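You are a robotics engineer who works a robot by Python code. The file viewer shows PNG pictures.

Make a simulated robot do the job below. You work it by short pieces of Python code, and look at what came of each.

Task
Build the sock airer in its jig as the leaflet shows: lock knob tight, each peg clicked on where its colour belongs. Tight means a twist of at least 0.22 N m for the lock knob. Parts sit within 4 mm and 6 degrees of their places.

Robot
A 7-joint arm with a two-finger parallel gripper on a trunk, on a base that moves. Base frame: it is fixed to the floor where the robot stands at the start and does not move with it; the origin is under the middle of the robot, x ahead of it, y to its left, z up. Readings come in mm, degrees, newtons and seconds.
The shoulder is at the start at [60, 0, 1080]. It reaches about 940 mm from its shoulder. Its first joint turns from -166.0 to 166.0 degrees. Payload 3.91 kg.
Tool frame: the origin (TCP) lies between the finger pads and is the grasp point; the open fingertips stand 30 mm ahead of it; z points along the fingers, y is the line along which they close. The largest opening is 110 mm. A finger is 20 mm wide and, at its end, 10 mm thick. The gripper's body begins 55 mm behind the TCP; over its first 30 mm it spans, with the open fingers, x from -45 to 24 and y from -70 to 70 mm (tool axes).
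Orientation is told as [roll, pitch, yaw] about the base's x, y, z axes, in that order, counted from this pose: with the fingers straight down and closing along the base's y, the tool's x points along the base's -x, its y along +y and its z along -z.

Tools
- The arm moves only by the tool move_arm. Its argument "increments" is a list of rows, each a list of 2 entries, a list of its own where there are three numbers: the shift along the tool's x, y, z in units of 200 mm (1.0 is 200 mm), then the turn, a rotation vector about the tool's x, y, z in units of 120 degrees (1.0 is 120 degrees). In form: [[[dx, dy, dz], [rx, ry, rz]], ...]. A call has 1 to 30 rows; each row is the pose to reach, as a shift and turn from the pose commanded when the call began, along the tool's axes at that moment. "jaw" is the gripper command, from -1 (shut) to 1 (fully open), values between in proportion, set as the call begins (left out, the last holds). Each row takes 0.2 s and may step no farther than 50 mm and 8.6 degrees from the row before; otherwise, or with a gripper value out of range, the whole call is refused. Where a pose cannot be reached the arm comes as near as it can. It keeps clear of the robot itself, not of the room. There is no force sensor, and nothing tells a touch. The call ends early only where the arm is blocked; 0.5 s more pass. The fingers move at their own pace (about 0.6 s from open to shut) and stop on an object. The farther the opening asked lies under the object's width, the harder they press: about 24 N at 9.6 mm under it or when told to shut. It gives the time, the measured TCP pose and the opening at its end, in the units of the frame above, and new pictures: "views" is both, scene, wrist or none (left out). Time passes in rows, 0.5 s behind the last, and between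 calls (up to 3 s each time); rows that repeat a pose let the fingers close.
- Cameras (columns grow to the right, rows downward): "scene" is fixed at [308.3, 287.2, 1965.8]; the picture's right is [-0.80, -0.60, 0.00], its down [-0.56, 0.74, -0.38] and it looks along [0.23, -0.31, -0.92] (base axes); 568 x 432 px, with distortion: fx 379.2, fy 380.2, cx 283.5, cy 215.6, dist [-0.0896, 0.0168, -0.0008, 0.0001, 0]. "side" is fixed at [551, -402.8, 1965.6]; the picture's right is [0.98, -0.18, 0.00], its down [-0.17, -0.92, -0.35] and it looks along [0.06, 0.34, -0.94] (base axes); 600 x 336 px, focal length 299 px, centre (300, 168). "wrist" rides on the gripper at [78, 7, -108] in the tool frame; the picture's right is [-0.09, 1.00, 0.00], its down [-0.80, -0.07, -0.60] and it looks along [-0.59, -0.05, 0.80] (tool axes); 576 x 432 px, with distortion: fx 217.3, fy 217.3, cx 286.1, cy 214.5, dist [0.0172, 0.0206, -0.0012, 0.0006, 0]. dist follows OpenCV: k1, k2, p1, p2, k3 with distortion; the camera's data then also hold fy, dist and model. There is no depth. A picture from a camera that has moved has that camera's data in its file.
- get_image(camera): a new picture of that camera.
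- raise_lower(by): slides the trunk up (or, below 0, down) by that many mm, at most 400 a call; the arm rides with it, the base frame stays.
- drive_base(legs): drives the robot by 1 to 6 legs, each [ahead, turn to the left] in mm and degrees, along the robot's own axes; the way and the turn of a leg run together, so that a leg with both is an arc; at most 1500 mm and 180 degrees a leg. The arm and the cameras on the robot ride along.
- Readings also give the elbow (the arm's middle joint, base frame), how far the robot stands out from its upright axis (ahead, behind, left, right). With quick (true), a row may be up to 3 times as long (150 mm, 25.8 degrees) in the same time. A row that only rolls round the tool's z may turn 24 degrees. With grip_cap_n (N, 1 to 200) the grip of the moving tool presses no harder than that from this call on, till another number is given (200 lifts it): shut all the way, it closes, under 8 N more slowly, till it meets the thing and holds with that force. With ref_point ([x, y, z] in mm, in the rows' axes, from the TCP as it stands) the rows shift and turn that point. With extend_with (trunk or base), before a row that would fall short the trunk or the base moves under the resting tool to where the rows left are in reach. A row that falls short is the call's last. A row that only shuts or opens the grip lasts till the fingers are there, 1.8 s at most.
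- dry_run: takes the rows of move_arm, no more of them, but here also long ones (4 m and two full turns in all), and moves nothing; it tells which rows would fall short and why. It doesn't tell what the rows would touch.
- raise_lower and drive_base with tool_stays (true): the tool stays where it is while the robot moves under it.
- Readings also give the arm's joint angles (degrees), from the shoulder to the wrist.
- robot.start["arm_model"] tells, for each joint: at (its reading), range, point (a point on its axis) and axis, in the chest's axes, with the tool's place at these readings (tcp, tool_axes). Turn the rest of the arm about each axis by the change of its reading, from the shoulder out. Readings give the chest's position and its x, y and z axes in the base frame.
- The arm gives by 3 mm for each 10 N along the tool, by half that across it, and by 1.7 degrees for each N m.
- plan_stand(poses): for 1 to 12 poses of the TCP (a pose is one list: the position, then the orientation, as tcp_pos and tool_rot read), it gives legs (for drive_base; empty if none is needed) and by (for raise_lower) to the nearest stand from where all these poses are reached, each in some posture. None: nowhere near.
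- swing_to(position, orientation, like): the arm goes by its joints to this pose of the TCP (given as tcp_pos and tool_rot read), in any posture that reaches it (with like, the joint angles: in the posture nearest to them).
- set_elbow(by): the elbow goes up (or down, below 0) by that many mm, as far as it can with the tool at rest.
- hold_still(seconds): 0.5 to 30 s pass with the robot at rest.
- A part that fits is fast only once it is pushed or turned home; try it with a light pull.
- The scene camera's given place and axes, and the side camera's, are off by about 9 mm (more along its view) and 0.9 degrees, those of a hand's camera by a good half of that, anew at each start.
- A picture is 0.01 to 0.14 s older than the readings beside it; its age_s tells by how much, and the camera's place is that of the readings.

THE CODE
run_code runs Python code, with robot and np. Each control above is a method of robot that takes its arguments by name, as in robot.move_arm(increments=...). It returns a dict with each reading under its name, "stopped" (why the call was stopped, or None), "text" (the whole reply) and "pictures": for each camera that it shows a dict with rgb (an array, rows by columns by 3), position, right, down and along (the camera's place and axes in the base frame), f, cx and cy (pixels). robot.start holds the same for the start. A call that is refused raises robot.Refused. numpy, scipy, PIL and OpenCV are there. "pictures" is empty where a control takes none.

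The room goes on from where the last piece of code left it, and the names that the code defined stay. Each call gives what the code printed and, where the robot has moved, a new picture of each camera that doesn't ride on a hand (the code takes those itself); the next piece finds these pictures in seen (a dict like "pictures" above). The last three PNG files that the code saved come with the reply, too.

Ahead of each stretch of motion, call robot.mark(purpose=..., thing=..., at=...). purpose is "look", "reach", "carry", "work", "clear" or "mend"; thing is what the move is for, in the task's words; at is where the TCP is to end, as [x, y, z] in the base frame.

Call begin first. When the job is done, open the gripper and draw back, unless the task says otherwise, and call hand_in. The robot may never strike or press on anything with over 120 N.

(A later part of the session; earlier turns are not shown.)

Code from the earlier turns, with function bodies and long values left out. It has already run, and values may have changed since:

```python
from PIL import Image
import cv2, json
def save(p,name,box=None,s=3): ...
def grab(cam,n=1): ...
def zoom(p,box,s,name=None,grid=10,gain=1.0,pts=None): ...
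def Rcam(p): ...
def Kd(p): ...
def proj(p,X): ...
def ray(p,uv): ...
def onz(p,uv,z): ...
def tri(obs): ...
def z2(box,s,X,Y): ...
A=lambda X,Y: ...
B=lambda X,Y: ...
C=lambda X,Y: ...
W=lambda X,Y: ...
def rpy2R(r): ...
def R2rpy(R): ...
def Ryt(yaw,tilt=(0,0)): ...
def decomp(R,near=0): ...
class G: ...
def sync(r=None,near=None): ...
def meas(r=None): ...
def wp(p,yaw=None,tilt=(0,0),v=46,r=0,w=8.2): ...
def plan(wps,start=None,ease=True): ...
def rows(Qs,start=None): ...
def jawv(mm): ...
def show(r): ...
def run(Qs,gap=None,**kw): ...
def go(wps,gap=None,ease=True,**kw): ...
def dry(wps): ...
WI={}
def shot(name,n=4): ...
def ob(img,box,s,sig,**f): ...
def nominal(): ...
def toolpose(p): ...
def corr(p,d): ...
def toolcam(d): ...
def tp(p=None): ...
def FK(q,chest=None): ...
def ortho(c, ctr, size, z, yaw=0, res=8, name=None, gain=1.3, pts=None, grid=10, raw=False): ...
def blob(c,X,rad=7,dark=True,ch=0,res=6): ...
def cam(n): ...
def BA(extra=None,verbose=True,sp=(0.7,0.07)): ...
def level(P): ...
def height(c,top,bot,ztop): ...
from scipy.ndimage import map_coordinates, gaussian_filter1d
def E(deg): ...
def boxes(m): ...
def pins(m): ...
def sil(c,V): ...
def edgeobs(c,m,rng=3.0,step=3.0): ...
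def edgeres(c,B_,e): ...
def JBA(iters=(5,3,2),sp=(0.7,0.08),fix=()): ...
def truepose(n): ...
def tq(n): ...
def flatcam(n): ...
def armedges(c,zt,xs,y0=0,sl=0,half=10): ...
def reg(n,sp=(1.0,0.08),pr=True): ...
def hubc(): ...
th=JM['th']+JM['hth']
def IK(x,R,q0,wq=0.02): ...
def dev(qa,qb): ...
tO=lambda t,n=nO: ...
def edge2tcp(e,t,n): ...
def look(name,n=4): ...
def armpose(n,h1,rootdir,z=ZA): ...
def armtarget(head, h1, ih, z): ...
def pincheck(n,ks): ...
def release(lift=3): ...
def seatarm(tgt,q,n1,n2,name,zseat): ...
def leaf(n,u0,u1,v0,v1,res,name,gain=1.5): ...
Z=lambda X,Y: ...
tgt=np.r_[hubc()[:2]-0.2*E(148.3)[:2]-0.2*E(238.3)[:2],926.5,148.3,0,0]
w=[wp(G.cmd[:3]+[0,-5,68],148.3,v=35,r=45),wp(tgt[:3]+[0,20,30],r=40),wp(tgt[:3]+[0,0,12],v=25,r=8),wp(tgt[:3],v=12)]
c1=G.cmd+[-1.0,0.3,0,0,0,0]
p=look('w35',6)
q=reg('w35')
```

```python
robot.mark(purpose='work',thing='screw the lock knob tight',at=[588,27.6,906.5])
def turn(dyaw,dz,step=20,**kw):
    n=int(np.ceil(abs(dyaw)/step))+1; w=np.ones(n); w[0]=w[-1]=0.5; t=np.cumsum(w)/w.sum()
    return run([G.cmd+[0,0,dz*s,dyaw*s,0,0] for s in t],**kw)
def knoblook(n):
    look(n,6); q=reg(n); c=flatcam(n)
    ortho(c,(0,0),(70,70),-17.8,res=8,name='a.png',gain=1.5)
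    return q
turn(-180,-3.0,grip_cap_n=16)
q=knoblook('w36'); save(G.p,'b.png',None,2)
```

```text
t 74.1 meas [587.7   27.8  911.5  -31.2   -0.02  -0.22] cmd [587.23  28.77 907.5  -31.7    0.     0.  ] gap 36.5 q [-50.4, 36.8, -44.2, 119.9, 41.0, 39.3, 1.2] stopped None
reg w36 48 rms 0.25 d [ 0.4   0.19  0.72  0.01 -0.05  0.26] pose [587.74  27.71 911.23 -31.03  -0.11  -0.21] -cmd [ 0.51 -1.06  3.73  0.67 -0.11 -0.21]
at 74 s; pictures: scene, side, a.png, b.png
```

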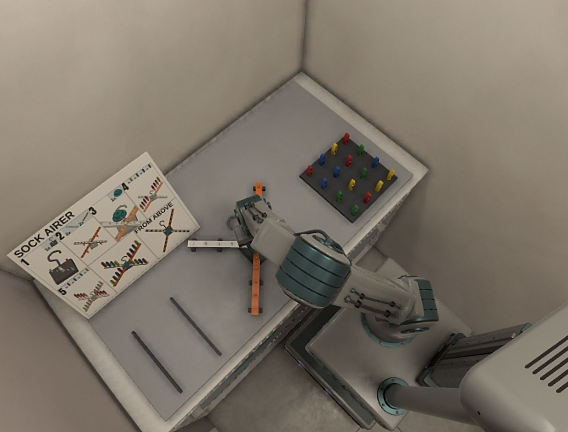

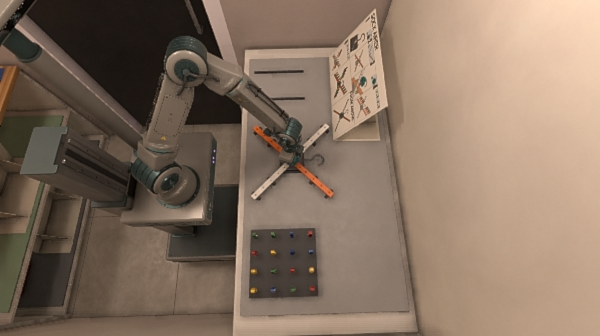

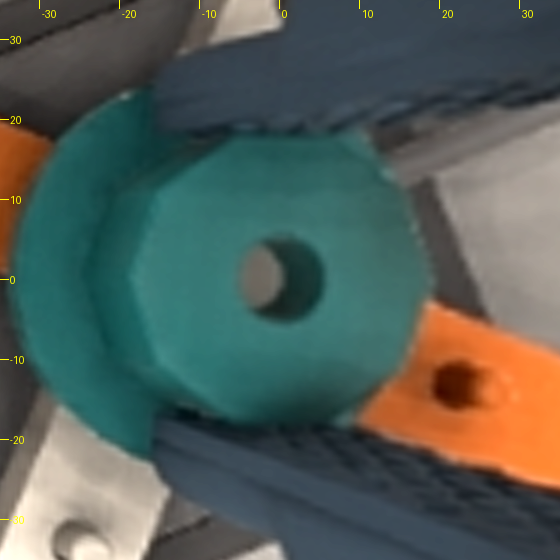

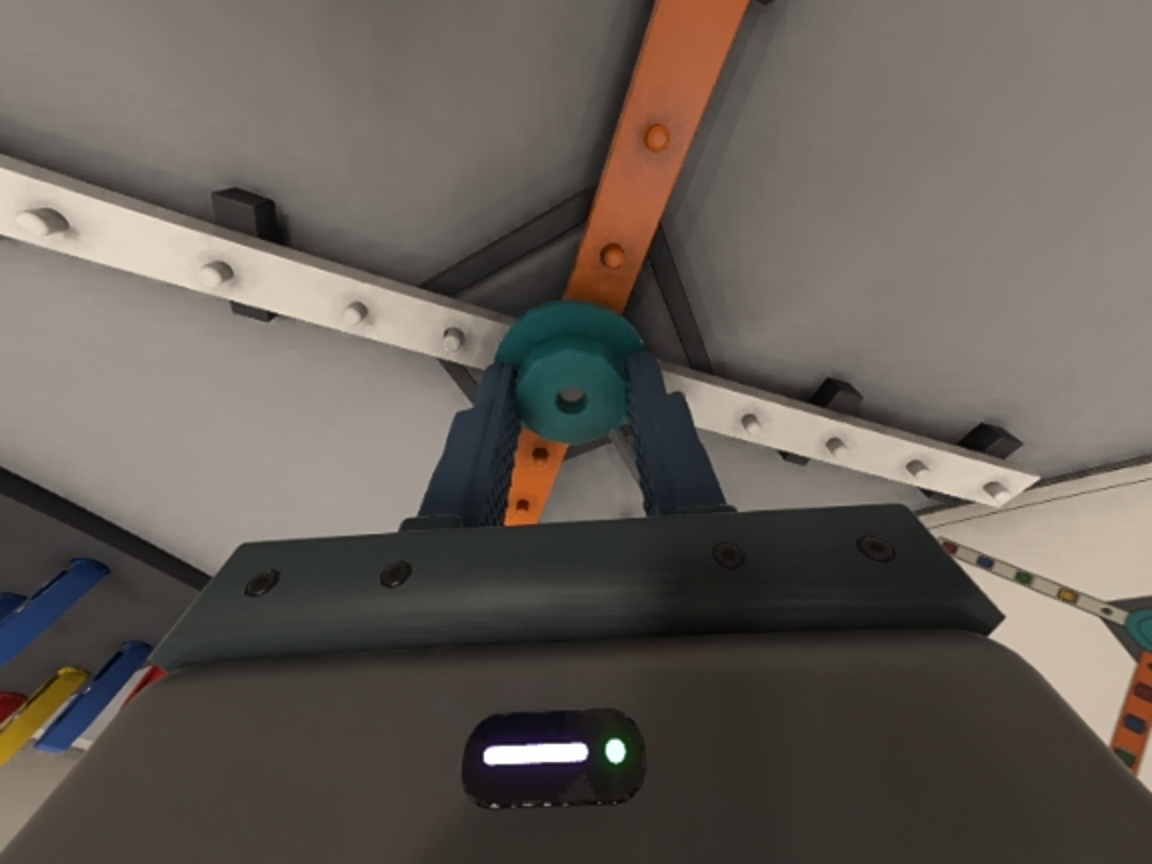

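```python
def dryturn(dyaw,dz=0):
    n=int(np.ceil(abs(dyaw)/20)); print(robot.dry_run(increments=rows([G.cmd+[0,0,dz*s,dyaw*s,0,0] for s in np.arange(1,n+1)/n]))['text'])
dryturn(-180); dryturn(-216)
turn(-180,0)
q=knoblook('w37')
```

```text
every row is in reach
would fall short: row 11 (row 11: joint 7 at its end (1 is at the shoulder); short by 0.0 mm and 18.0 degrees; another posture of the arm reaches the last pose; with extend_with the robot looks for a place from which the rows are in reach)
t 76.4 meas [ 587.4    28.4   910.5  -211.6     0.1     0.17] cmd [ 587.23   28.77  907.5  -211.7     0.      0.  ] gap 36.5 q [-68.2, 60.0, -74.4, 119.7, 69.0, 63.3, 160.8] stopped None
reg w37 68 rms 0.19 d [ 0.5  -1.7  -0.59 -0.03 -0.01  0.08] pose [ 588.24   27.46  910.55 -211.6    -0.02    0.1 ] -cmd [ 1.01 -1.31  3.05  0.1  -0.02  0.1 ]
at 76 s; pictures: scene, side, a.png
```

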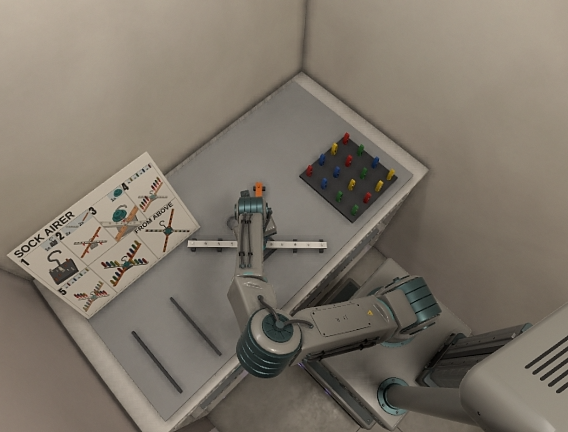

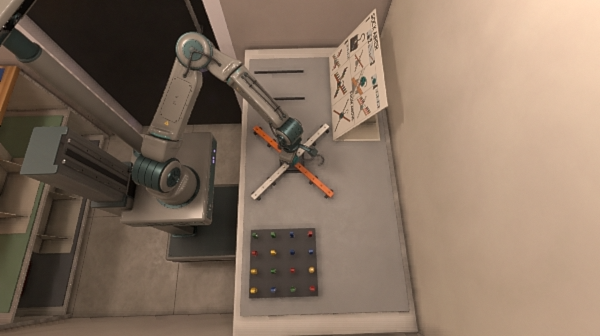

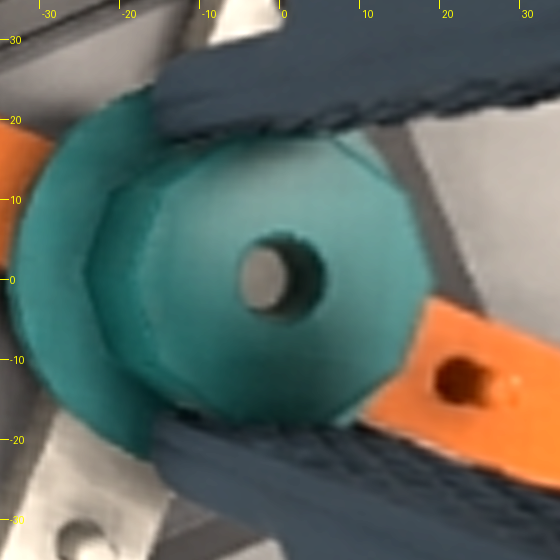

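```python
def turnrows(s0,dyaw,dz,step=23):
    n=int(np.ceil(abs(dyaw)/step))+1; w=np.ones(n); w[0]=w[-1]=0.5; t=np.cumsum(w)/w.sum()
    return np.array([s0+[0,0,dz*s,dyaw*s,0,0] for s in t])
c1=G.cmd+[0,0,2.4,0,0,0]
Qs=np.r_[[c1,c1],turnrows(c1,360,1.0)]
print(robot.dry_run(increments=rows(Qs))['text'])
run(Qs,gap=49)
q=knoblook('w38')
```

```text
every row is in reach
t 80.7 meas [587.2   28.9  910.9  148.3   -0.03   0.14] cmd [587.23  28.77 910.9  148.3    0.     0.  ] gap 48.7 q [-14.2, 28.8, 0.7, 119.7, -0.9, 31.6, -141.3] stopped None
reg w38 61 rms 0.2 d [ 0.71 -1.78 -1.46 -0.03  0.    0.09] pose [588.6   27.62 911.41 148.27  -0.19   0.04] -cmd [ 1.37 -1.14  0.51 -0.03 -0.19  0.04]
at 81 s; pictures: scene, side, a.png
```

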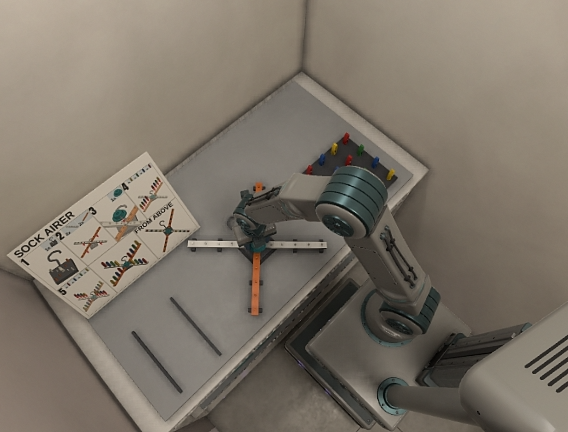

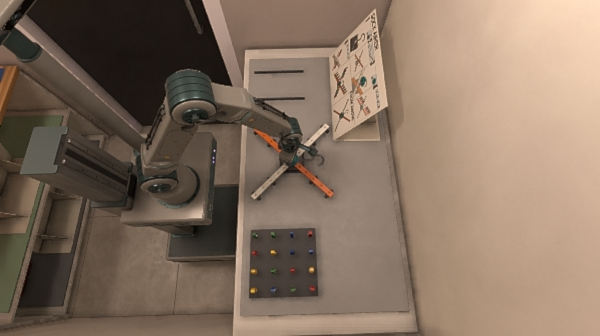

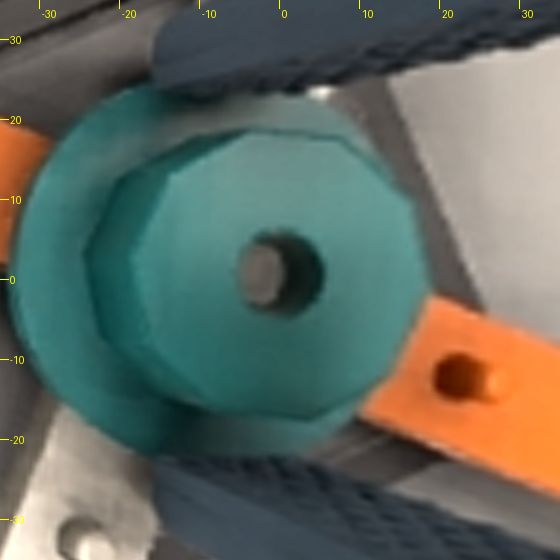

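```python
Qs=np.r_[[G.cmd],turnrows(G.cmd,-360,-1.9,21)]
run(Qs,gap=0)
q=knoblook('w39')
```

```text
t 85.6 meas [ 587.     29.1   909.5  -211.9    -0.11   -0.17] cmd [ 587.23   28.77  909.   -211.7     0.      0.  ] gap 36.1 q [-68.6, 60.3, -74.7, 119.9, 69.4, 63.3, 160.9] stopped None
reg w39 71 rms 0.16 d [ 0.22 -1.24 -1.49  0.02  0.   -0.05] pose [ 588.54   27.91  910.02 -211.88   -0.25   -0.13] -cmd [ 1.31 -0.85  1.02 -0.18 -0.25 -0.13]
at 86 s; pictures: scene, side, a.png
```

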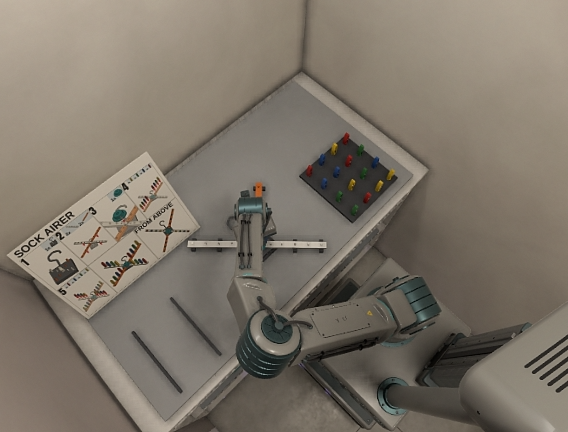

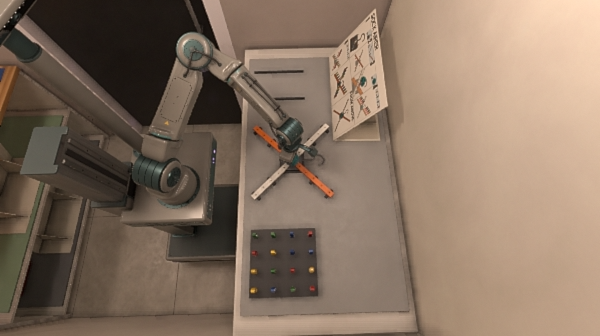

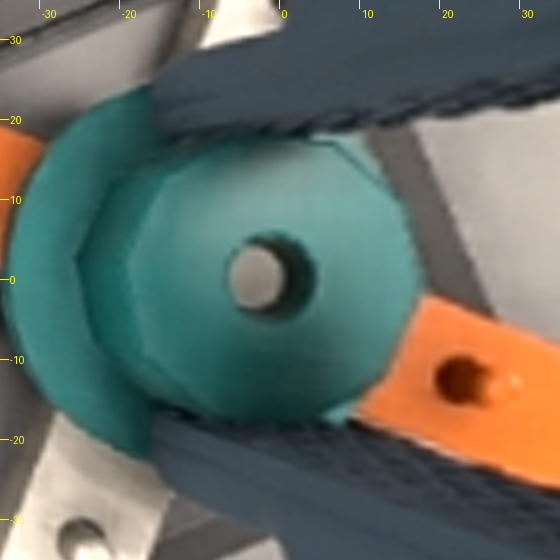

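```python
c1=G.cmd.copy()
run(np.r_[[c1],turnrows(c1,360,-0.3)],gap=49)
q=knoblook('w40')
run(np.r_[[G.cmd],turnrows(G.cmd,-360,-1.6,21)],gap=0)
q=knoblook('w41')
```

```text
t 89.9 meas [587.2   27.3  909.6  148.5   -0.09   0.05] cmd [587.23  28.77 908.7  148.3    0.     0.  ] gap 49.3 q [-14.6, 28.9, 0.0, 119.9, -0.1, 31.2, -142.5] stopped None
reg w40 64 rms 0.33 d [ 0.37 -1.38 -0.33 -0.   -0.04  0.03] pose [587.84  26.9  909.35 148.65  -0.08  -0.02] -cmd [ 0.61 -1.87  0.65  0.35 -0.08 -0.02]
t 94.7 meas [ 586.5    29.    908.4  -212.     -0.16   -0.25] cmd [ 587.23   28.77  907.1  -211.7     0.      0.  ] gap 34.9 q [-68.6, 61.0, -74.7, 120.1, 70.3, 63.5, 160.3] stopped None
reg w41 64 rms 0.26 d [ 0.17 -2.28 -0.65 -0.02 -0.02  0.04] pose [ 588.14   27.59  907.85 -211.91   -0.12   -0.2 ] -cmd [ 0.91 -1.18  0.75 -0.21 -0.12 -0.2 ]
at 95 s; pictures: scene, side, a.png
```

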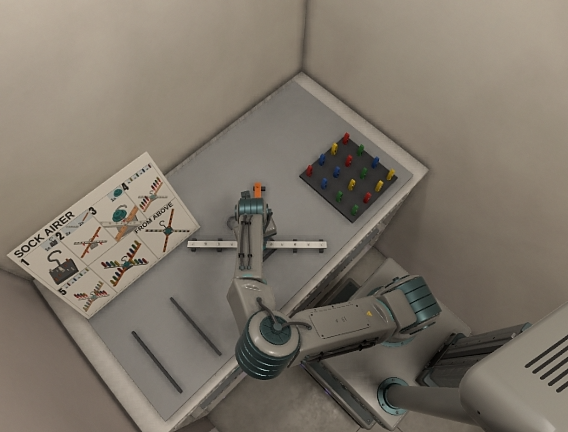

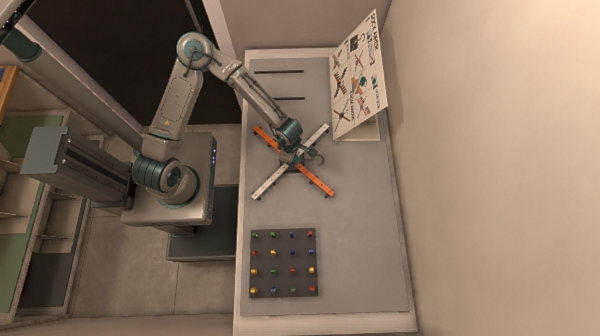

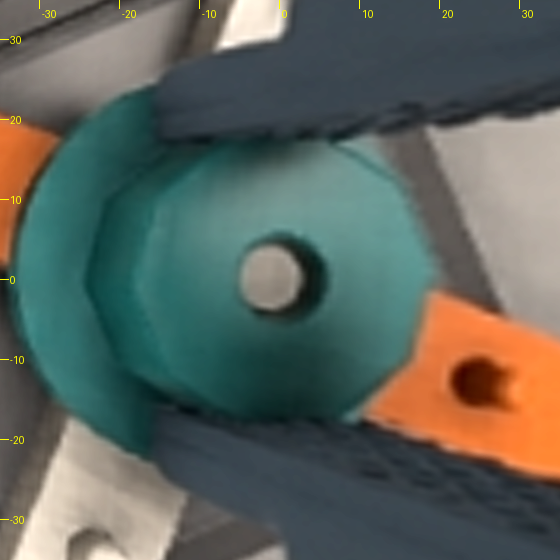

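```python
def polyang(n):
    c=flatcam(n); out=[]
    b,_=blob(c,[0,0,-17.8],rad=12,ch=1)
    im,XY=ortho(c,(0,0),(60,60),-17.8,res=8,raw=True)
    return b
c1=G.cmd.copy()
run(np.r_[[c1],turnrows(c1,360,0.2)],gap=49)
q=knoblook('w42')
run(np.r_[[G.cmd],turnrows(G.cmd,-216,-1.0,18)],gap=0)
q=knoblook('w43')
ims=[ortho(flatcam(n),(0,0),(70,60),-17.8,res=6,gain=1.6) for n in('w32','w39','w40','w41','w42','w43')]
I=Image.new('RGB',(420*3,720))
for i,m in enumerate(ims): I.paste(m,(420*(i%3),360*(i//3)))
I.save('a.png')
```

```text
t 99.0 meas [586.9   29.9  907.3  148.6   -0.22   0.02] cmd [587.23  28.77 907.3  148.3    0.     0.  ] gap 48.6 q [-14.8, 29.1, 0.0, 119.9, -0.3, 31.0, -142.1] stopped None
reg w42 65 rms 0.18 d [ 0.85 -1.5  -1.75 -0.03  0.03  0.01] pose [588.22  28.16 907.95 148.55  -0.16   0.05] -cmd [ 0.98 -0.6   0.65  0.25 -0.16  0.05]
t 102.9 meas [587.2   28.8  907.4  -67.8   -0.05  -0.13] cmd [587.23  28.77 906.3  -67.7    0.     0.  ] gap 35.1 q [-57.1, 42.4, -53.8, 119.8, 50.9, 44.6, 29.8] stopped None
reg w43 75 rms 0.17 d [ 1.35 -0.04  0.5   0.01 -0.02 -0.04] pose [587.79  28.72 907.27 -67.81   0.01   0.07] -cmd [ 0.55 -0.05  0.97 -0.11  0.01  0.07]
at 103 s; pictures: scene, side, a.png
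```

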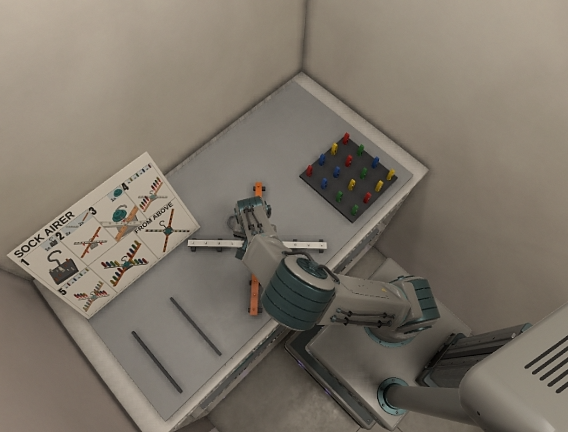

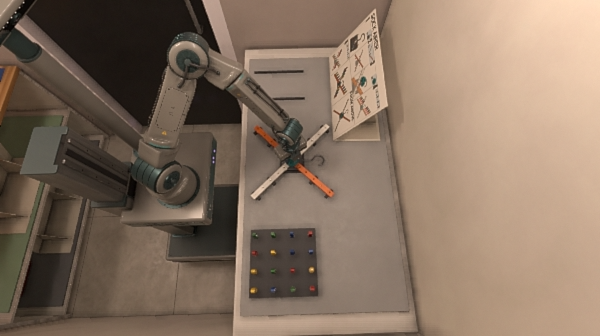

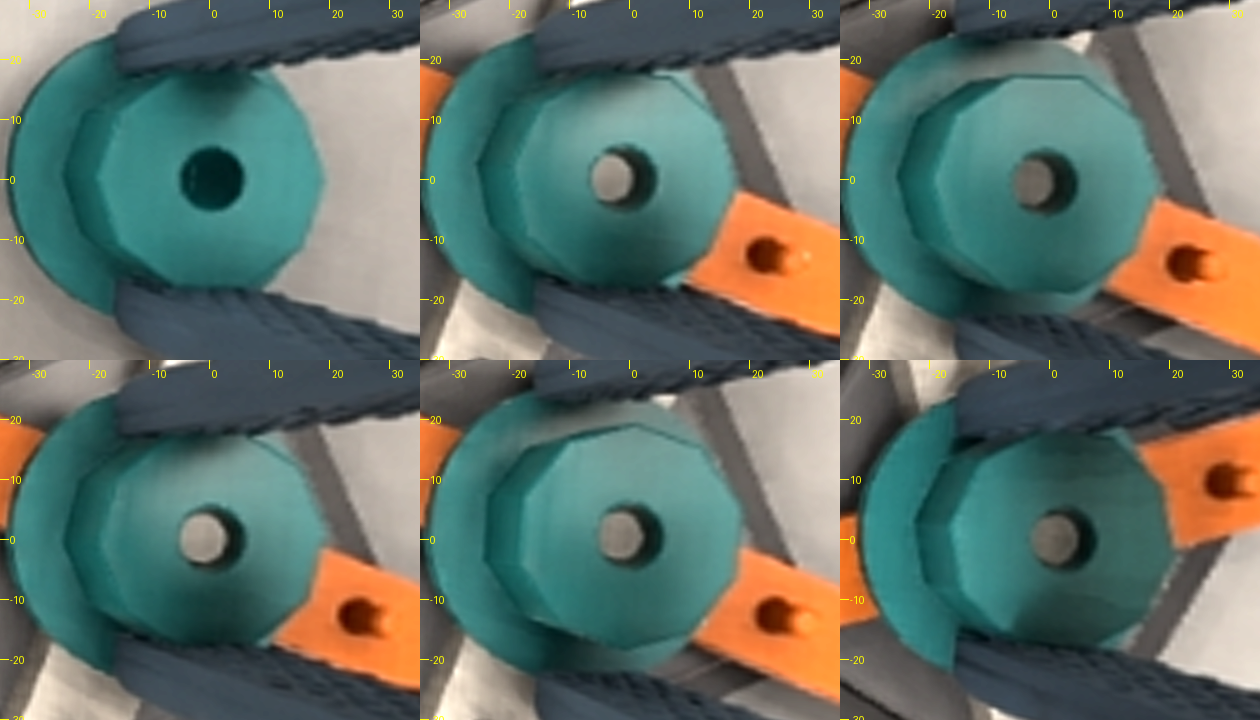

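```python
def boredepth(n):
    c=flatcam(n); g=c['rgb'].astype(float)
    im,XY=ortho(c,(0,0),(20,20),-17.8,res=10,raw=True); im=im.astype(float)
    teal=(im[...,1]-im[...,0]); ref=np.median(teal[np.linalg.norm(XY,axis=2)>8])
    m=(teal<0.62*ref).astype(np.uint8); nn,lab,stt,_=cv2.connectedComponentsWithStats(m); m=lab==1+np.argmax(stt[1:,4]); ctr=XY[m].mean(0)
    xs=np.arange(-9,9,0.05); R=[];Gc=[]
    for dy in(-1,0,1):
        uv=proj(c,np.c_[ctr[0]+xs,np.full(len(xs),ctr[1]+dy),np.full(len(xs),-17.8)])
        R.append(map_coordinates(g[...,0],[uv[:,1],uv[:,0]],order=3)); Gc.append(map_coordinates(g[...,1],[uv[:,1],uv[:,0]],order=3))
    R=np.mean(R,0);Gc=np.mean(Gc,0); dR=gaussian_filter1d(R,5,order=1); dG=gaussian_filter1d(Gc,5,order=1)
    s=(xs>-2)&(xs<4.5); xe=xs[s][dR[s].argmin()]; s=(xs>4)&(xs<8); xb=xs[s][dG[s].argmax()]
    return ctr.round(2),round(xe,2),round(xb,2),round((xb-xe)/0.64,2)
for n in('w35','w36','w37','w38','w39','w40','w41','w42','w43'): print(n,boredepth(n),tq(n)[2].round(2))
```

```text
w35 (array([ 0.04, -0.13]), np.float64(-0.25), np.float64(5.65), np.float64(9.22)) 911.88
w36 (array([-0.3 ,  0.04]), np.float64(0.6), np.float64(5.8), np.float64(8.13)) 911.23
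w37 (array([-0.05, -0.16]), np.float64(0.75), np.float64(5.7), np.float64(7.73)) 910.55
w38 (array([-0.16,  0.49]), np.float64(0.6), np.float64(5.7), np.float64(7.97)) 911.41
w39 (array([-1.31, -0.02]), np.float64(1.65), np.float64(5.85), np.float64(6.56)) 910.02
w40 (array([-1.01, -0.7 ]), np.float64(1.5), np.float64(5.65), np.float64(6.48)) 909.35
w41 (array([ 0.06, -0.12]), np.float64(2.45), np.float64(5.95), np.float64(5.47)) 907.85
w42 (array([-0.15,  0.51]), np.float64(2.25), np.float64(5.75), np.float64(5.47)) 907.95
w43 (array([2.15, 0.05]), np.float64(2.5), np.float64(5.7), np.float64(5.0)) 907.27
at 103 s; pictures: none, as the robot has not moved
```

```python
run(turnrows(G.cmd,-144,-0.4,16))
q=knoblook('w44'); print(boredepth('w44'))
ortho(cam('w44'),hubc(),(420,420),870.5,yaw=th,res=3,name='b.png',gain=1.3,pts=[hubc()+r*E(th+a) for r in(43,75,115,155,195) for a in(0,90,180,270)],grid=20)
```

```text
t 105.6 meas [ 586.1    28.5   906.8  -212.     -0.24   -0.2 ] cmd [ 587.23   28.77  905.9  -211.7     0.      0.  ] gap 35.9 q [-68.5, 60.5, -74.6, 120.0, 69.7, 63.2, 160.8] stopped None
reg w44 69 rms 0.28 d [ 0.2  -2.08 -1.4  -0.02  0.01  0.09] pose [ 587.94   27.43  907.05 -211.94   -0.26   -0.22] -cmd [ 0.71 -1.33  1.15 -0.24 -0.26 -0.22]
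(array([-0.49, -0.06]), np.float64(2.75), np.float64(5.9), np.float64(4.92))
at 106 s; pictures: scene, side, a.png, b.png
```

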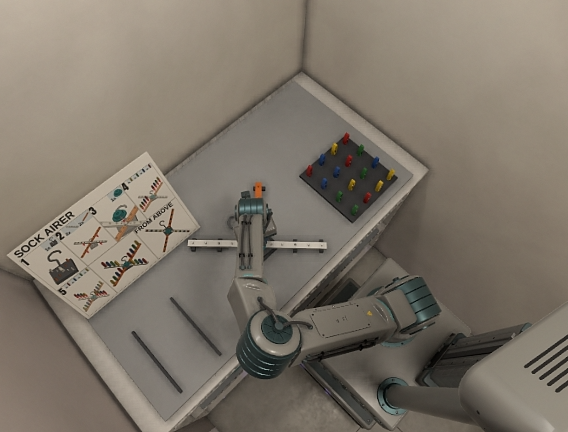

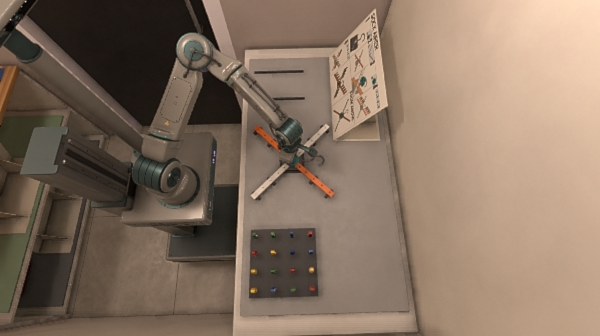

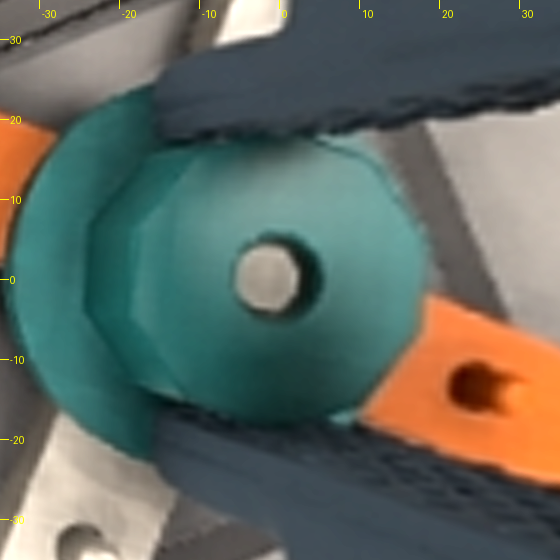

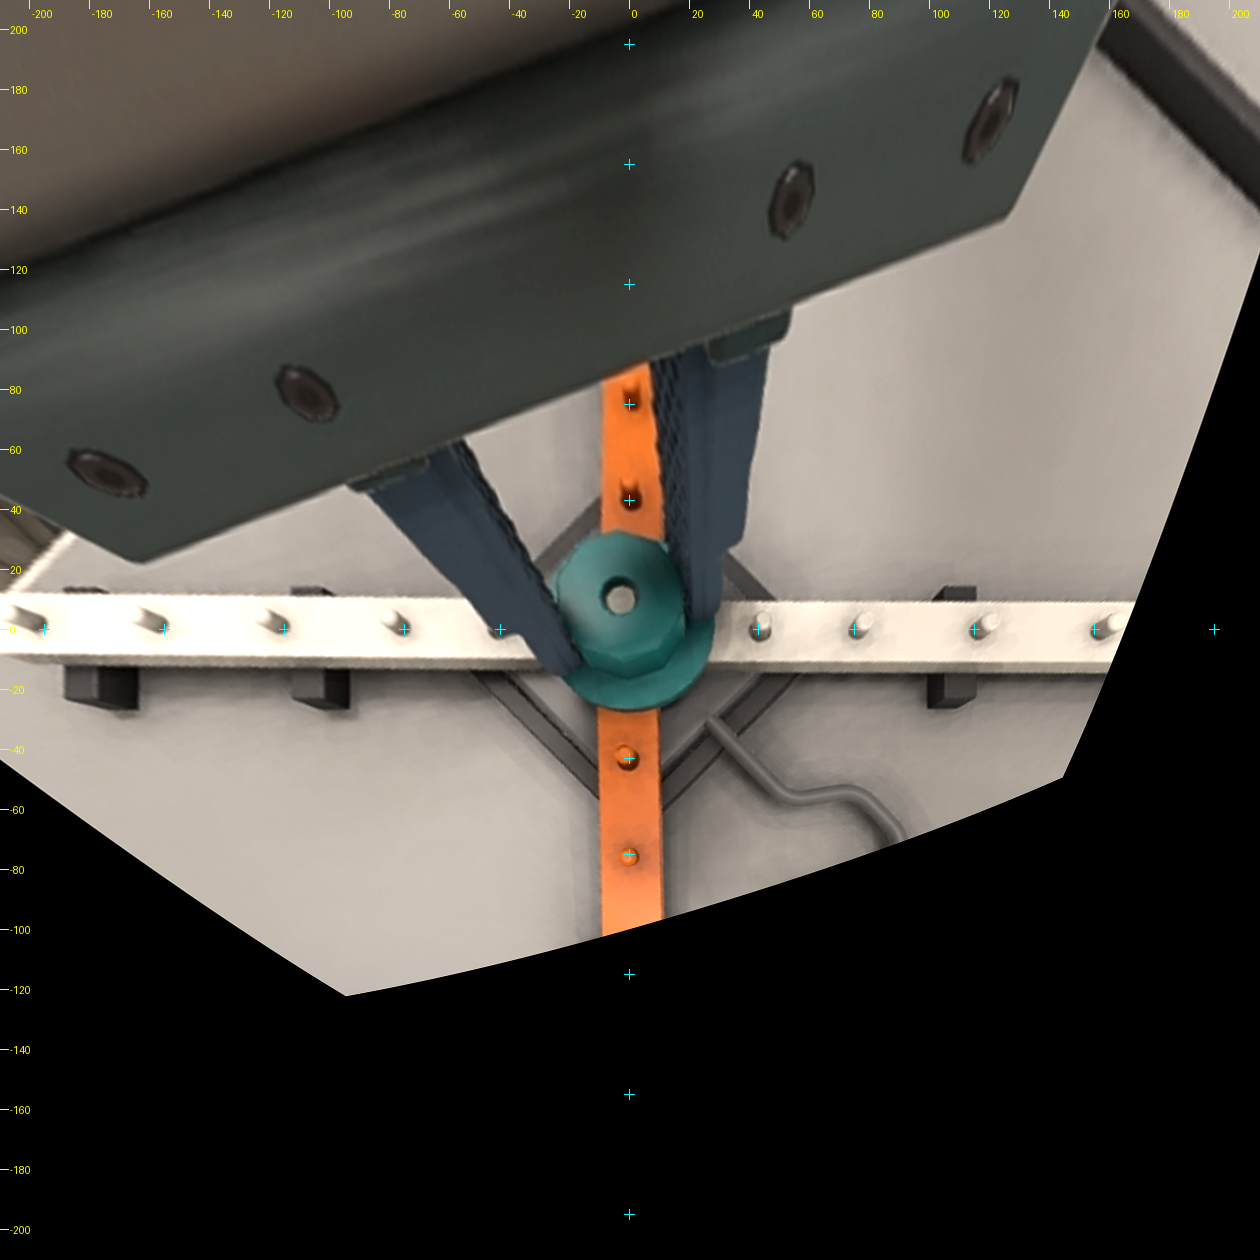

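```python
def polyfit_(n,dz=0):
    c=flatcam(n); g=cv2.GaussianBlur(c['rgb'].astype(np.float32),(0,0),0.6)
    def score(x):
        a,cx,cy=x; S=0;N=0
        for z,R,rng in((-17.8,18.9,None),(-31.6,18.9,(125,235))):
            cxx=cx+(z+17.8)*0
            for k in range(10):
                t0,t1=a+36*k,a+36*k+36; s=np.linspace(0.1,0.9,9)[:,None]
                P=np.array([cxx,cy,z])+R*((1-s)*E(t0)+s*E(t1)); nn=E(t0+18); an=np.degrees(np.arctan2(P[:,1]-cy,P[:,0]-cx))%360
                ok=np.abs(P[:,1]-cy)<14.5
                if rng: ok&=(an>rng[0])&(an<rng[1])
                if not ok.any(): continue
                u=proj(c,P[ok]+0.5*nn); v=proj(c,P[ok]-0.5*nn)
                d=np.array([map_coordinates(g[...,j],[u[:,1],u[:,0]],order=1)-map_coordinates(g[...,j],[v[:,1],v[:,0]],order=1) for j in range(3)])
                S+=np.sqrt(np.linalg.norm(d,axis=0)).sum();N+=ok.sum()
        return -S/N
    from scipy.optimize import minimize
    ctr=boredepth(n)[0]; best=None
    for a in range(-15,21,6):
        s=minimize(score,[a,ctr[0]+0.4,ctr[1]],method='Nelder-Mead',options=dict(initial_simplex=np.array([a,ctr[0]+0.4,ctr[1]])+np.r_[[[0,0,0]],np.diag([3,.5,.5])],xatol=0.05,fatol=1e-3))
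        if best is None or s.fun<best.fun: best=s
    a=(best.x[0]+18)%36-18; return round(a,1),round((a+tq(n)[3])%36,1),best.x[1:].round(2),round(best.fun,2)
for n in('w35','w36','w37','w38','w39','w40','w41','w42','w43','w44'): print(n,polyfit_(n),WI[n]['gap'],(tq(n)[3]-WI[n]['cmd'][3]+180)%360-180)
```

```text
w35 (np.float64(0.3), np.float64(4.3), array([ 0.22, -0.21]), np.float64(-4.44)) 36.6 -0.2456788588172003
w36 (np.float64(0.2), np.float64(5.2), array([0.19, 0.01]), np.float64(-3.8)) 36.5 0.6721729859444849
w37 (np.float64(0.3), np.float64(4.7), array([ 0.16, -0.27]), np.float64(-4.42)) 36.5 0.09825690182447033
w38 (np.float64(-8.2), np.float64(32.1), array([0.06, 0.55]), np.float64(-4.65)) 48.7 -0.027856547704118384
w39 (np.float64(-4.1), np.float64(0.0), array([-0.85, -0.03]), np.float64(-4.55)) 36.1 -0.17841824534141892
w40 (np.float64(-3.3), np.float64(1.3), array([-0.79, -0.63]), np.float64(-4.82)) 49.3 0.3522267361572631
w41 (np.float64(1.2), np.float64(5.2), array([ 0.29, -0.3 ]), np.float64(-4.34)) 34.9 -0.21452137657007597
w42 (np.float64(12.7), np.float64(17.3), array([0.02, 0.49]), np.float64(-4.74)) 48.6 0.2537939958851325
w43 (np.float64(-7.2), np.float64(33.0), array([2.1 , 0.07]), np.float64(-4.93)) 35.1 -0.10988443170626283
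w44 (np.float64(14.4), np.float64(18.5), array([-0.33, -0.27]), np.float64(-4.24)) 35.9 -0.24178154718114797
at 106 s; pictures: none, as the robot has not moved
```

```python
run([G.cmd+[0,0,0,-d,0,0] for d in(4,8,12)])
q=knoblook('w45'); print(boredepth('w45'),polyfit_('w45'))
```

```text
t 106.7 meas [ 586.    28.7  906.8 -223.     0.     0. ] cmd [ 587.23   28.77  905.9  -223.7     0.      0.  ] gap 35.3 q [-68.9, 62.3, -75.7, 119.9, 71.1, 65.1, 171.1] stopped None
reg w45 70 rms 0.22 d [-0.09 -1.77 -1.13  0.01 -0.07 -0.01] pose [ 587.83   27.6   906.98 -222.99   -0.1     0.01] -cmd [ 0.6  -1.16  1.08  0.71 -0.1   0.01]
(array([-0.83, -0.03]), np.float64(2.85), np.float64(5.7), np.float64(4.45)) (np.float64(-11.9), np.float64(17.1), array([-0.64,  0.02]), np.float64(-3.75))
at 107 s; pictures: scene, side, a.png
```

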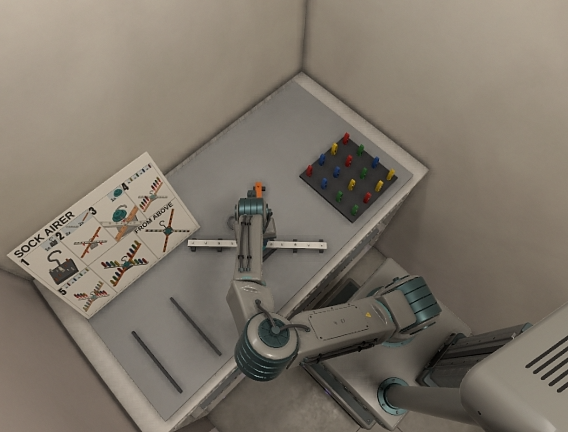

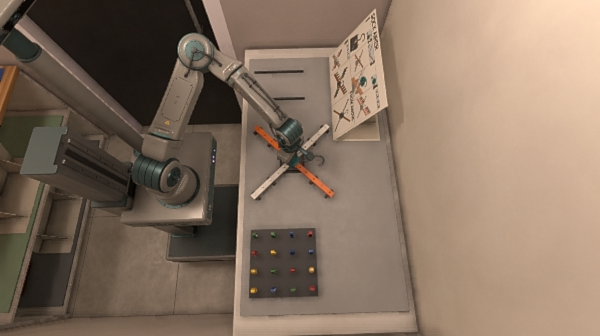

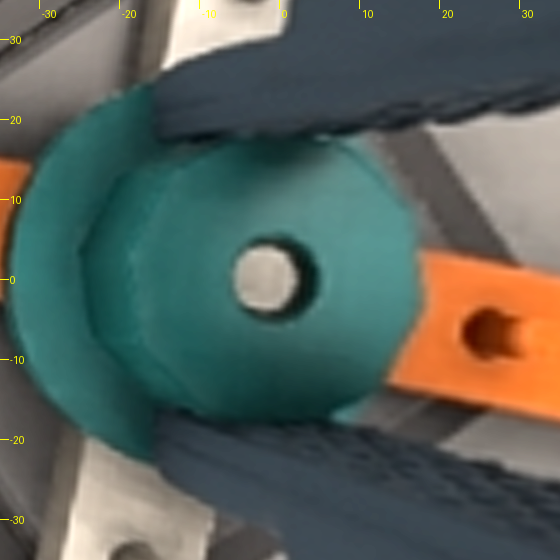

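```python
c1=G.cmd+[0,0,0.8,0,0,0]
run(np.r_[[G.cmd],turnrows(G.cmd,100,1.0,22)],gap=49)
q=knoblook('w46'); print(polyfit_('w46'))
run(np.r_[[G.cmd],[G.cmd+[0,0,0,-d,0,0] for d in(4,10,16,22,26)]],gap=0,grip_cap_n=200)
q=knoblook('w47'); print(boredepth('w47'),polyfit_('w47'))
```

```text
t 108.7 meas [ 585.7    28.3   906.7  -123.6    -0.33   -0.14] cmd [ 587.23   28.77  906.9  -123.7     0.      0.  ] gap 49.3 q [-63.4, 49.6, -63.7, 120.0, 60.0, 51.7, 78.7] stopped None
reg w46 87 rms 0.12 d [ 1.66 -0.04 -0.78  0.01  0.1  -0.24] pose [ 587.28   27.84  906.99 -123.86   -0.28   -0.18] -cmd [ 0.05 -0.93  0.09 -0.16 -0.28 -0.18]
(np.float64(1.1), np.float64(21.3), array([0.99, 1.91]), np.float64(-4.31))
t 110.5 meas [ 588.2    27.6   907.2  -149.     -0.22   -0.02] cmd [ 587.23   28.77  906.9  -149.7     0.      0.  ] gap 37.0 q [-65.1, 53.1, -67.3, 119.8, 63.3, 55.4, 101.8] stopped None
reg w47 72 rms 0.22 d [ 1.49 -0.56 -0.39 -0.01 -0.06  0.09] pose [ 589.1    27.35  907.24 -148.83   -0.24   -0.03] -cmd [ 1.87 -1.42  0.34  0.87 -0.24 -0.03]
(array([0.69, 0.1 ]), np.float64(2.75), np.float64(5.8), np.float64(4.77)) (np.float64(-14.6), np.float64(16.5), array([1.14, 0.04]), np.float64(-4.42))
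at 110 s; pictures: scene, side, a.png
```

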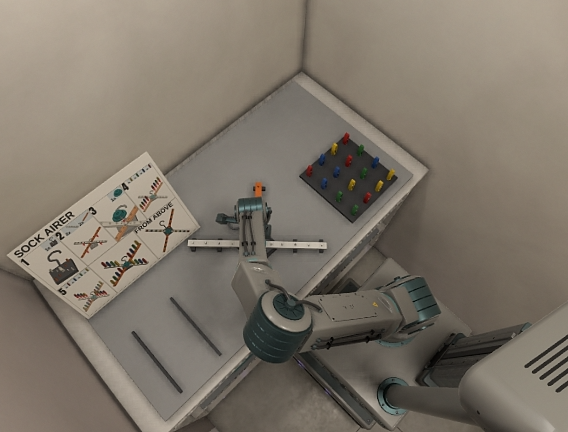

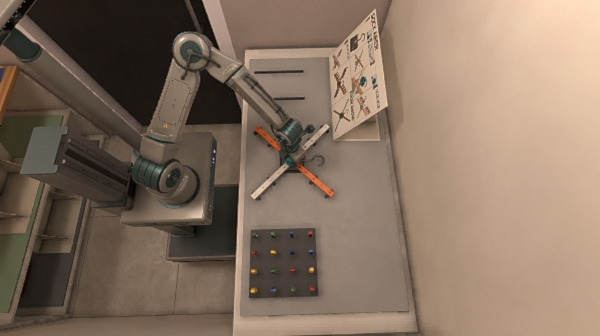

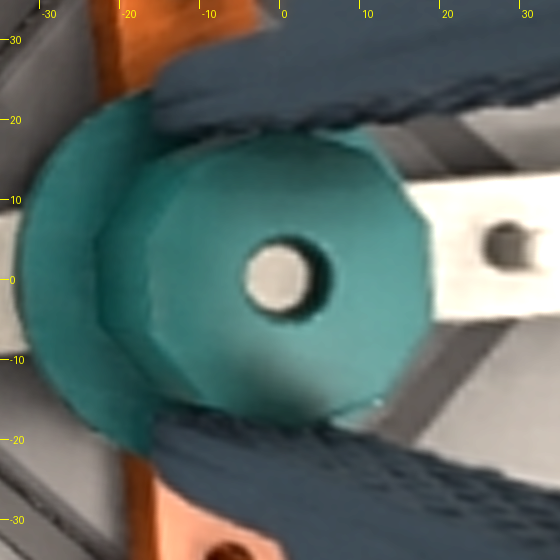

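```python
TC=np.array([493.6,-341.9,0]); TU=-8.75
def traypos(i,j): return TC+(i-1.5)*65*E(TU)+(1.5-j)*60*E(TU+90)
COL=[['g','g','b','r'],['r','y','b','b'],['y','g','r','y'],['y','b','g','r']]  # [j][i]
g=traypos(3,2); print(g)
robot.mark(purpose='reach',thing='yellow peg',at=[float(v) for v in(*g[:2].round(1),910)])
c1=G.cmd+[0,0,0,0.8,0,0]
Qs=np.r_[[G.cmd],plan([wp(c1[:3]+[0,0,68],c1[3],v=35,r=45),wp(g+[0,15,975],TU-90,r=25),wp(g+[0,0,955],TU-90,v=18)])]
run(Qs,gap=48)
p=look('w48',10); print(tq('w48').round(2)); save(p,'a.png',None,2.5)
ortho(cam('w48'),TC+[0,0,0],(300,260),912,yaw=TU,res=4.5,name='b.png',gain=1.6,pts=[traypos(i,j) for i in range(4) for j in range(4)],grid=20)
```

```text
[ 585.40154568 -386.38287547    0.        ]
t 114.0 meas [ 586.3  -388.2   955.2   -98.6     0.13    0.18] cmd [ 585.4  -386.38  955.    -98.75    0.      0.  ] gap 47.6 q [-1.9, 52.6, -55.4, 89.5, 46.8, 63.7, 25.0] stopped None
[ 585.1  -387.89  955.62  -98.56    0.15    0.27]
at 114 s; pictures: scene, side, a.png, b.png
```

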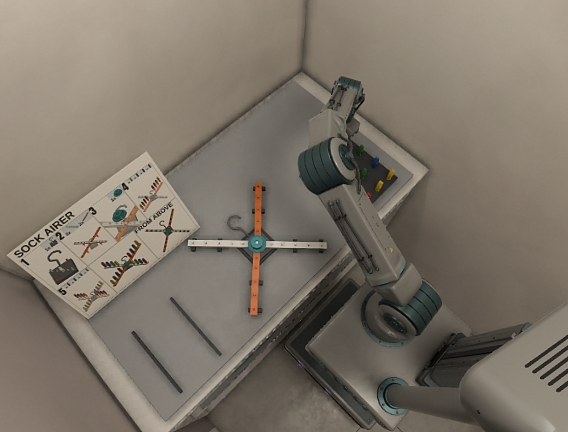

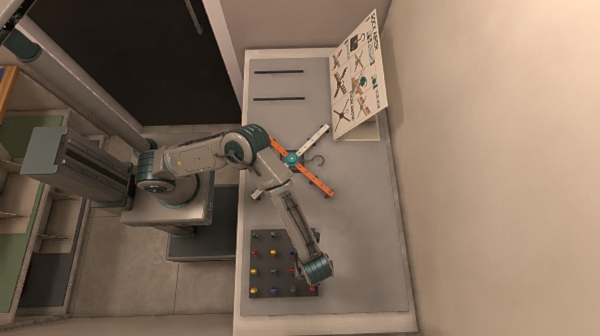

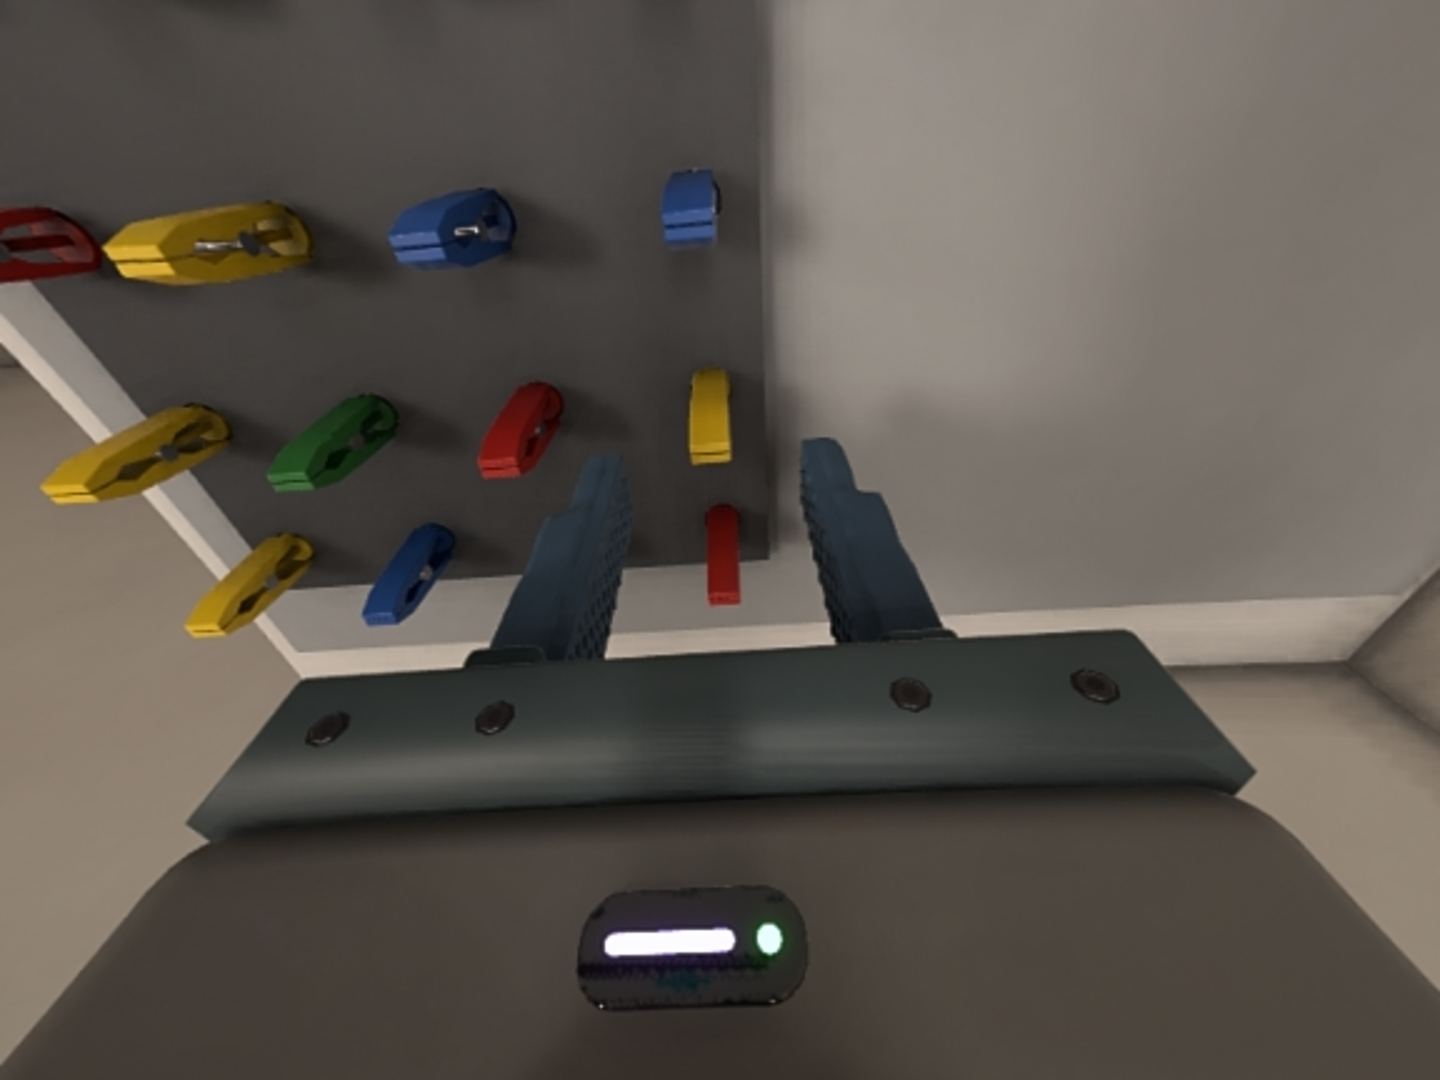

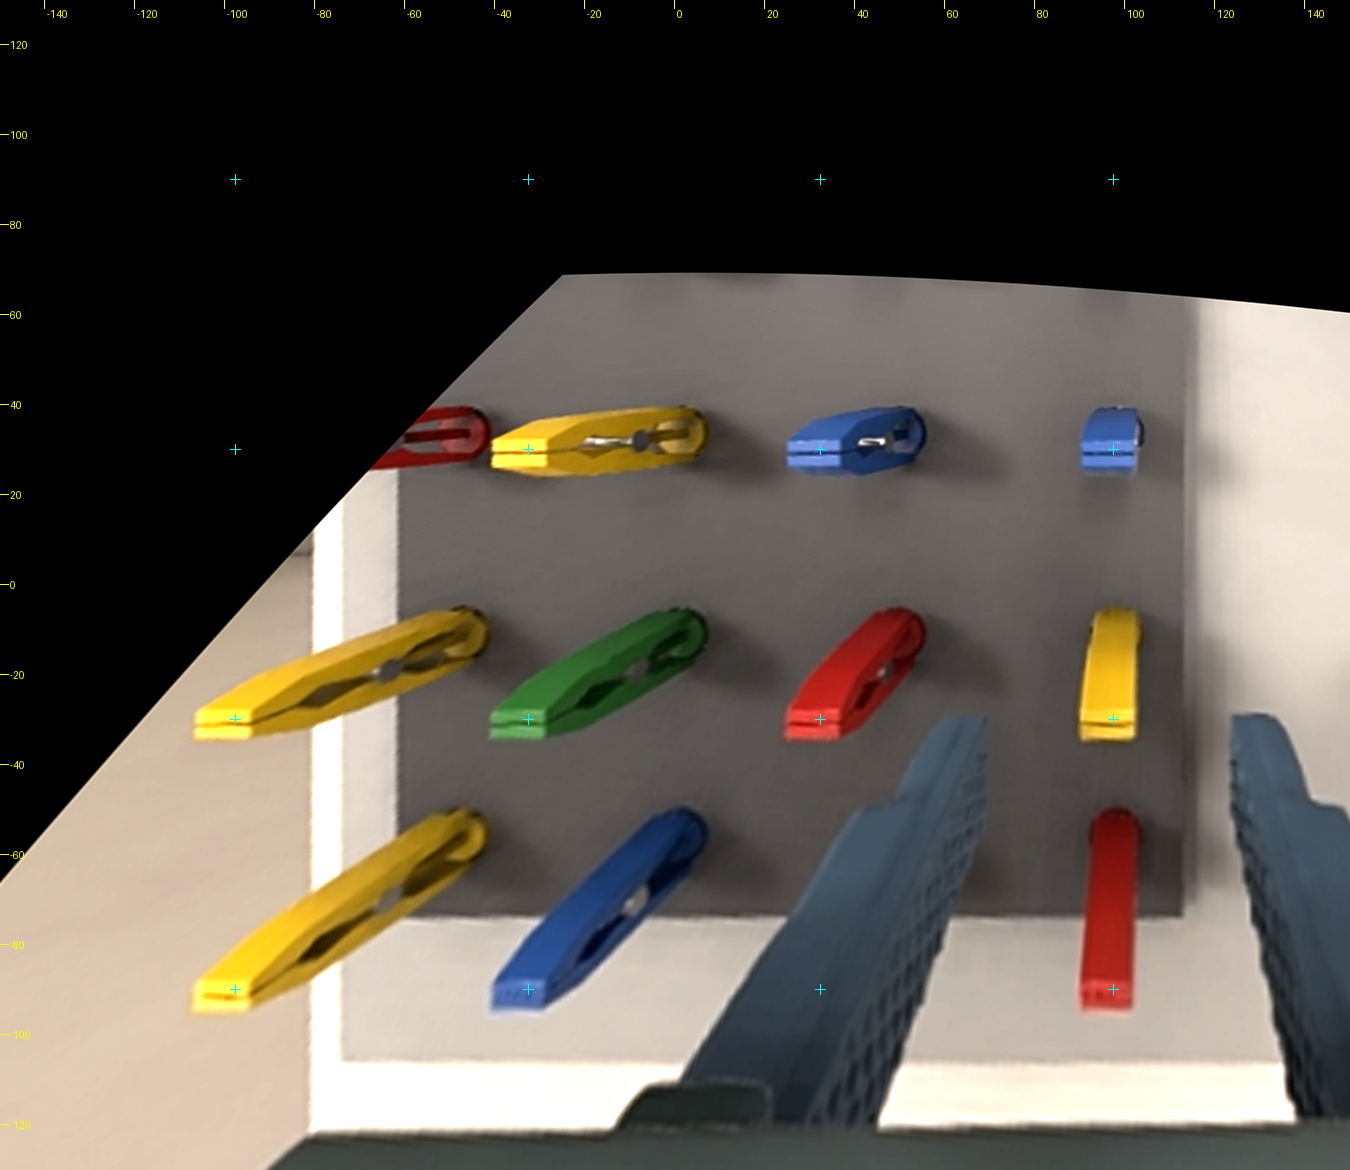

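```python
TC=TC-1.15*E(TU)-0.8*E(TU+90)
g=traypos(3,2); g[2]=911; off=tq('w48')-G.cmd; print(g,off)
go([wp(g-0.6*off[:3]*[1,1,0],TU-90,v=20)],gap=30)
p=look('w49',6); print(tq('w49').round(2))
zp=913-tq('w49')[2]; ims=[ortho(flatcam('w49'),(-15,0),(70,50),zp,res=10,gain=1.5)]
run([G.cmd],gap=0)
p=look('w50',6); print(tq('w50').round(2))
ims.append(ortho(flatcam('w50'),(-15,0),(70,50),zp,res=10,gain=1.5))
def sheet(ims,name,nc=2):
    w,h=ims[0].size; I=Image.new('RGB',(w*min(nc,len(ims)),h*((len(ims)+nc-1)//nc)))
    for i,m in enumerate(ims): I.paste(m,(w*(i%nc),h*(i//nc)))
    I.save(name)
sheet(ims,'a.png'); save(p,'b.png',None,2); print(zp)
```

```text
[ 584.14323124 -386.99862278  911.        ] [-0.29878141 -1.50444978  0.61745316  0.1912995   0.15494531  0.27437818]
t 115.2 meas [ 583.3  -387.5   911.2   -99.      0.13    0.18] cmd [ 584.32 -386.1   911.    -98.75    0.      0.  ] gap 30.0 q [-0.6, 55.6, -52.2, 91.1, 49.4, 59.1, 23.6] stopped None
[ 582.76 -387.11  911.12  -98.98    0.08    0.16]
t 115.7 meas [ 583.3  -387.6   911.2   -99.      0.13    0.18] cmd [ 584.32 -386.1   911.    -98.75    0.      0.  ] gap 11.3 q [-0.5, 55.6, -52.2, 91.1, 49.4, 59.1, 23.6] stopped None
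[ 582.72 -387.21  911.12  -98.99    0.08    0.16]
1.8757553270058906
at 116 s; pictures: scene, side, a.png, b.png
```

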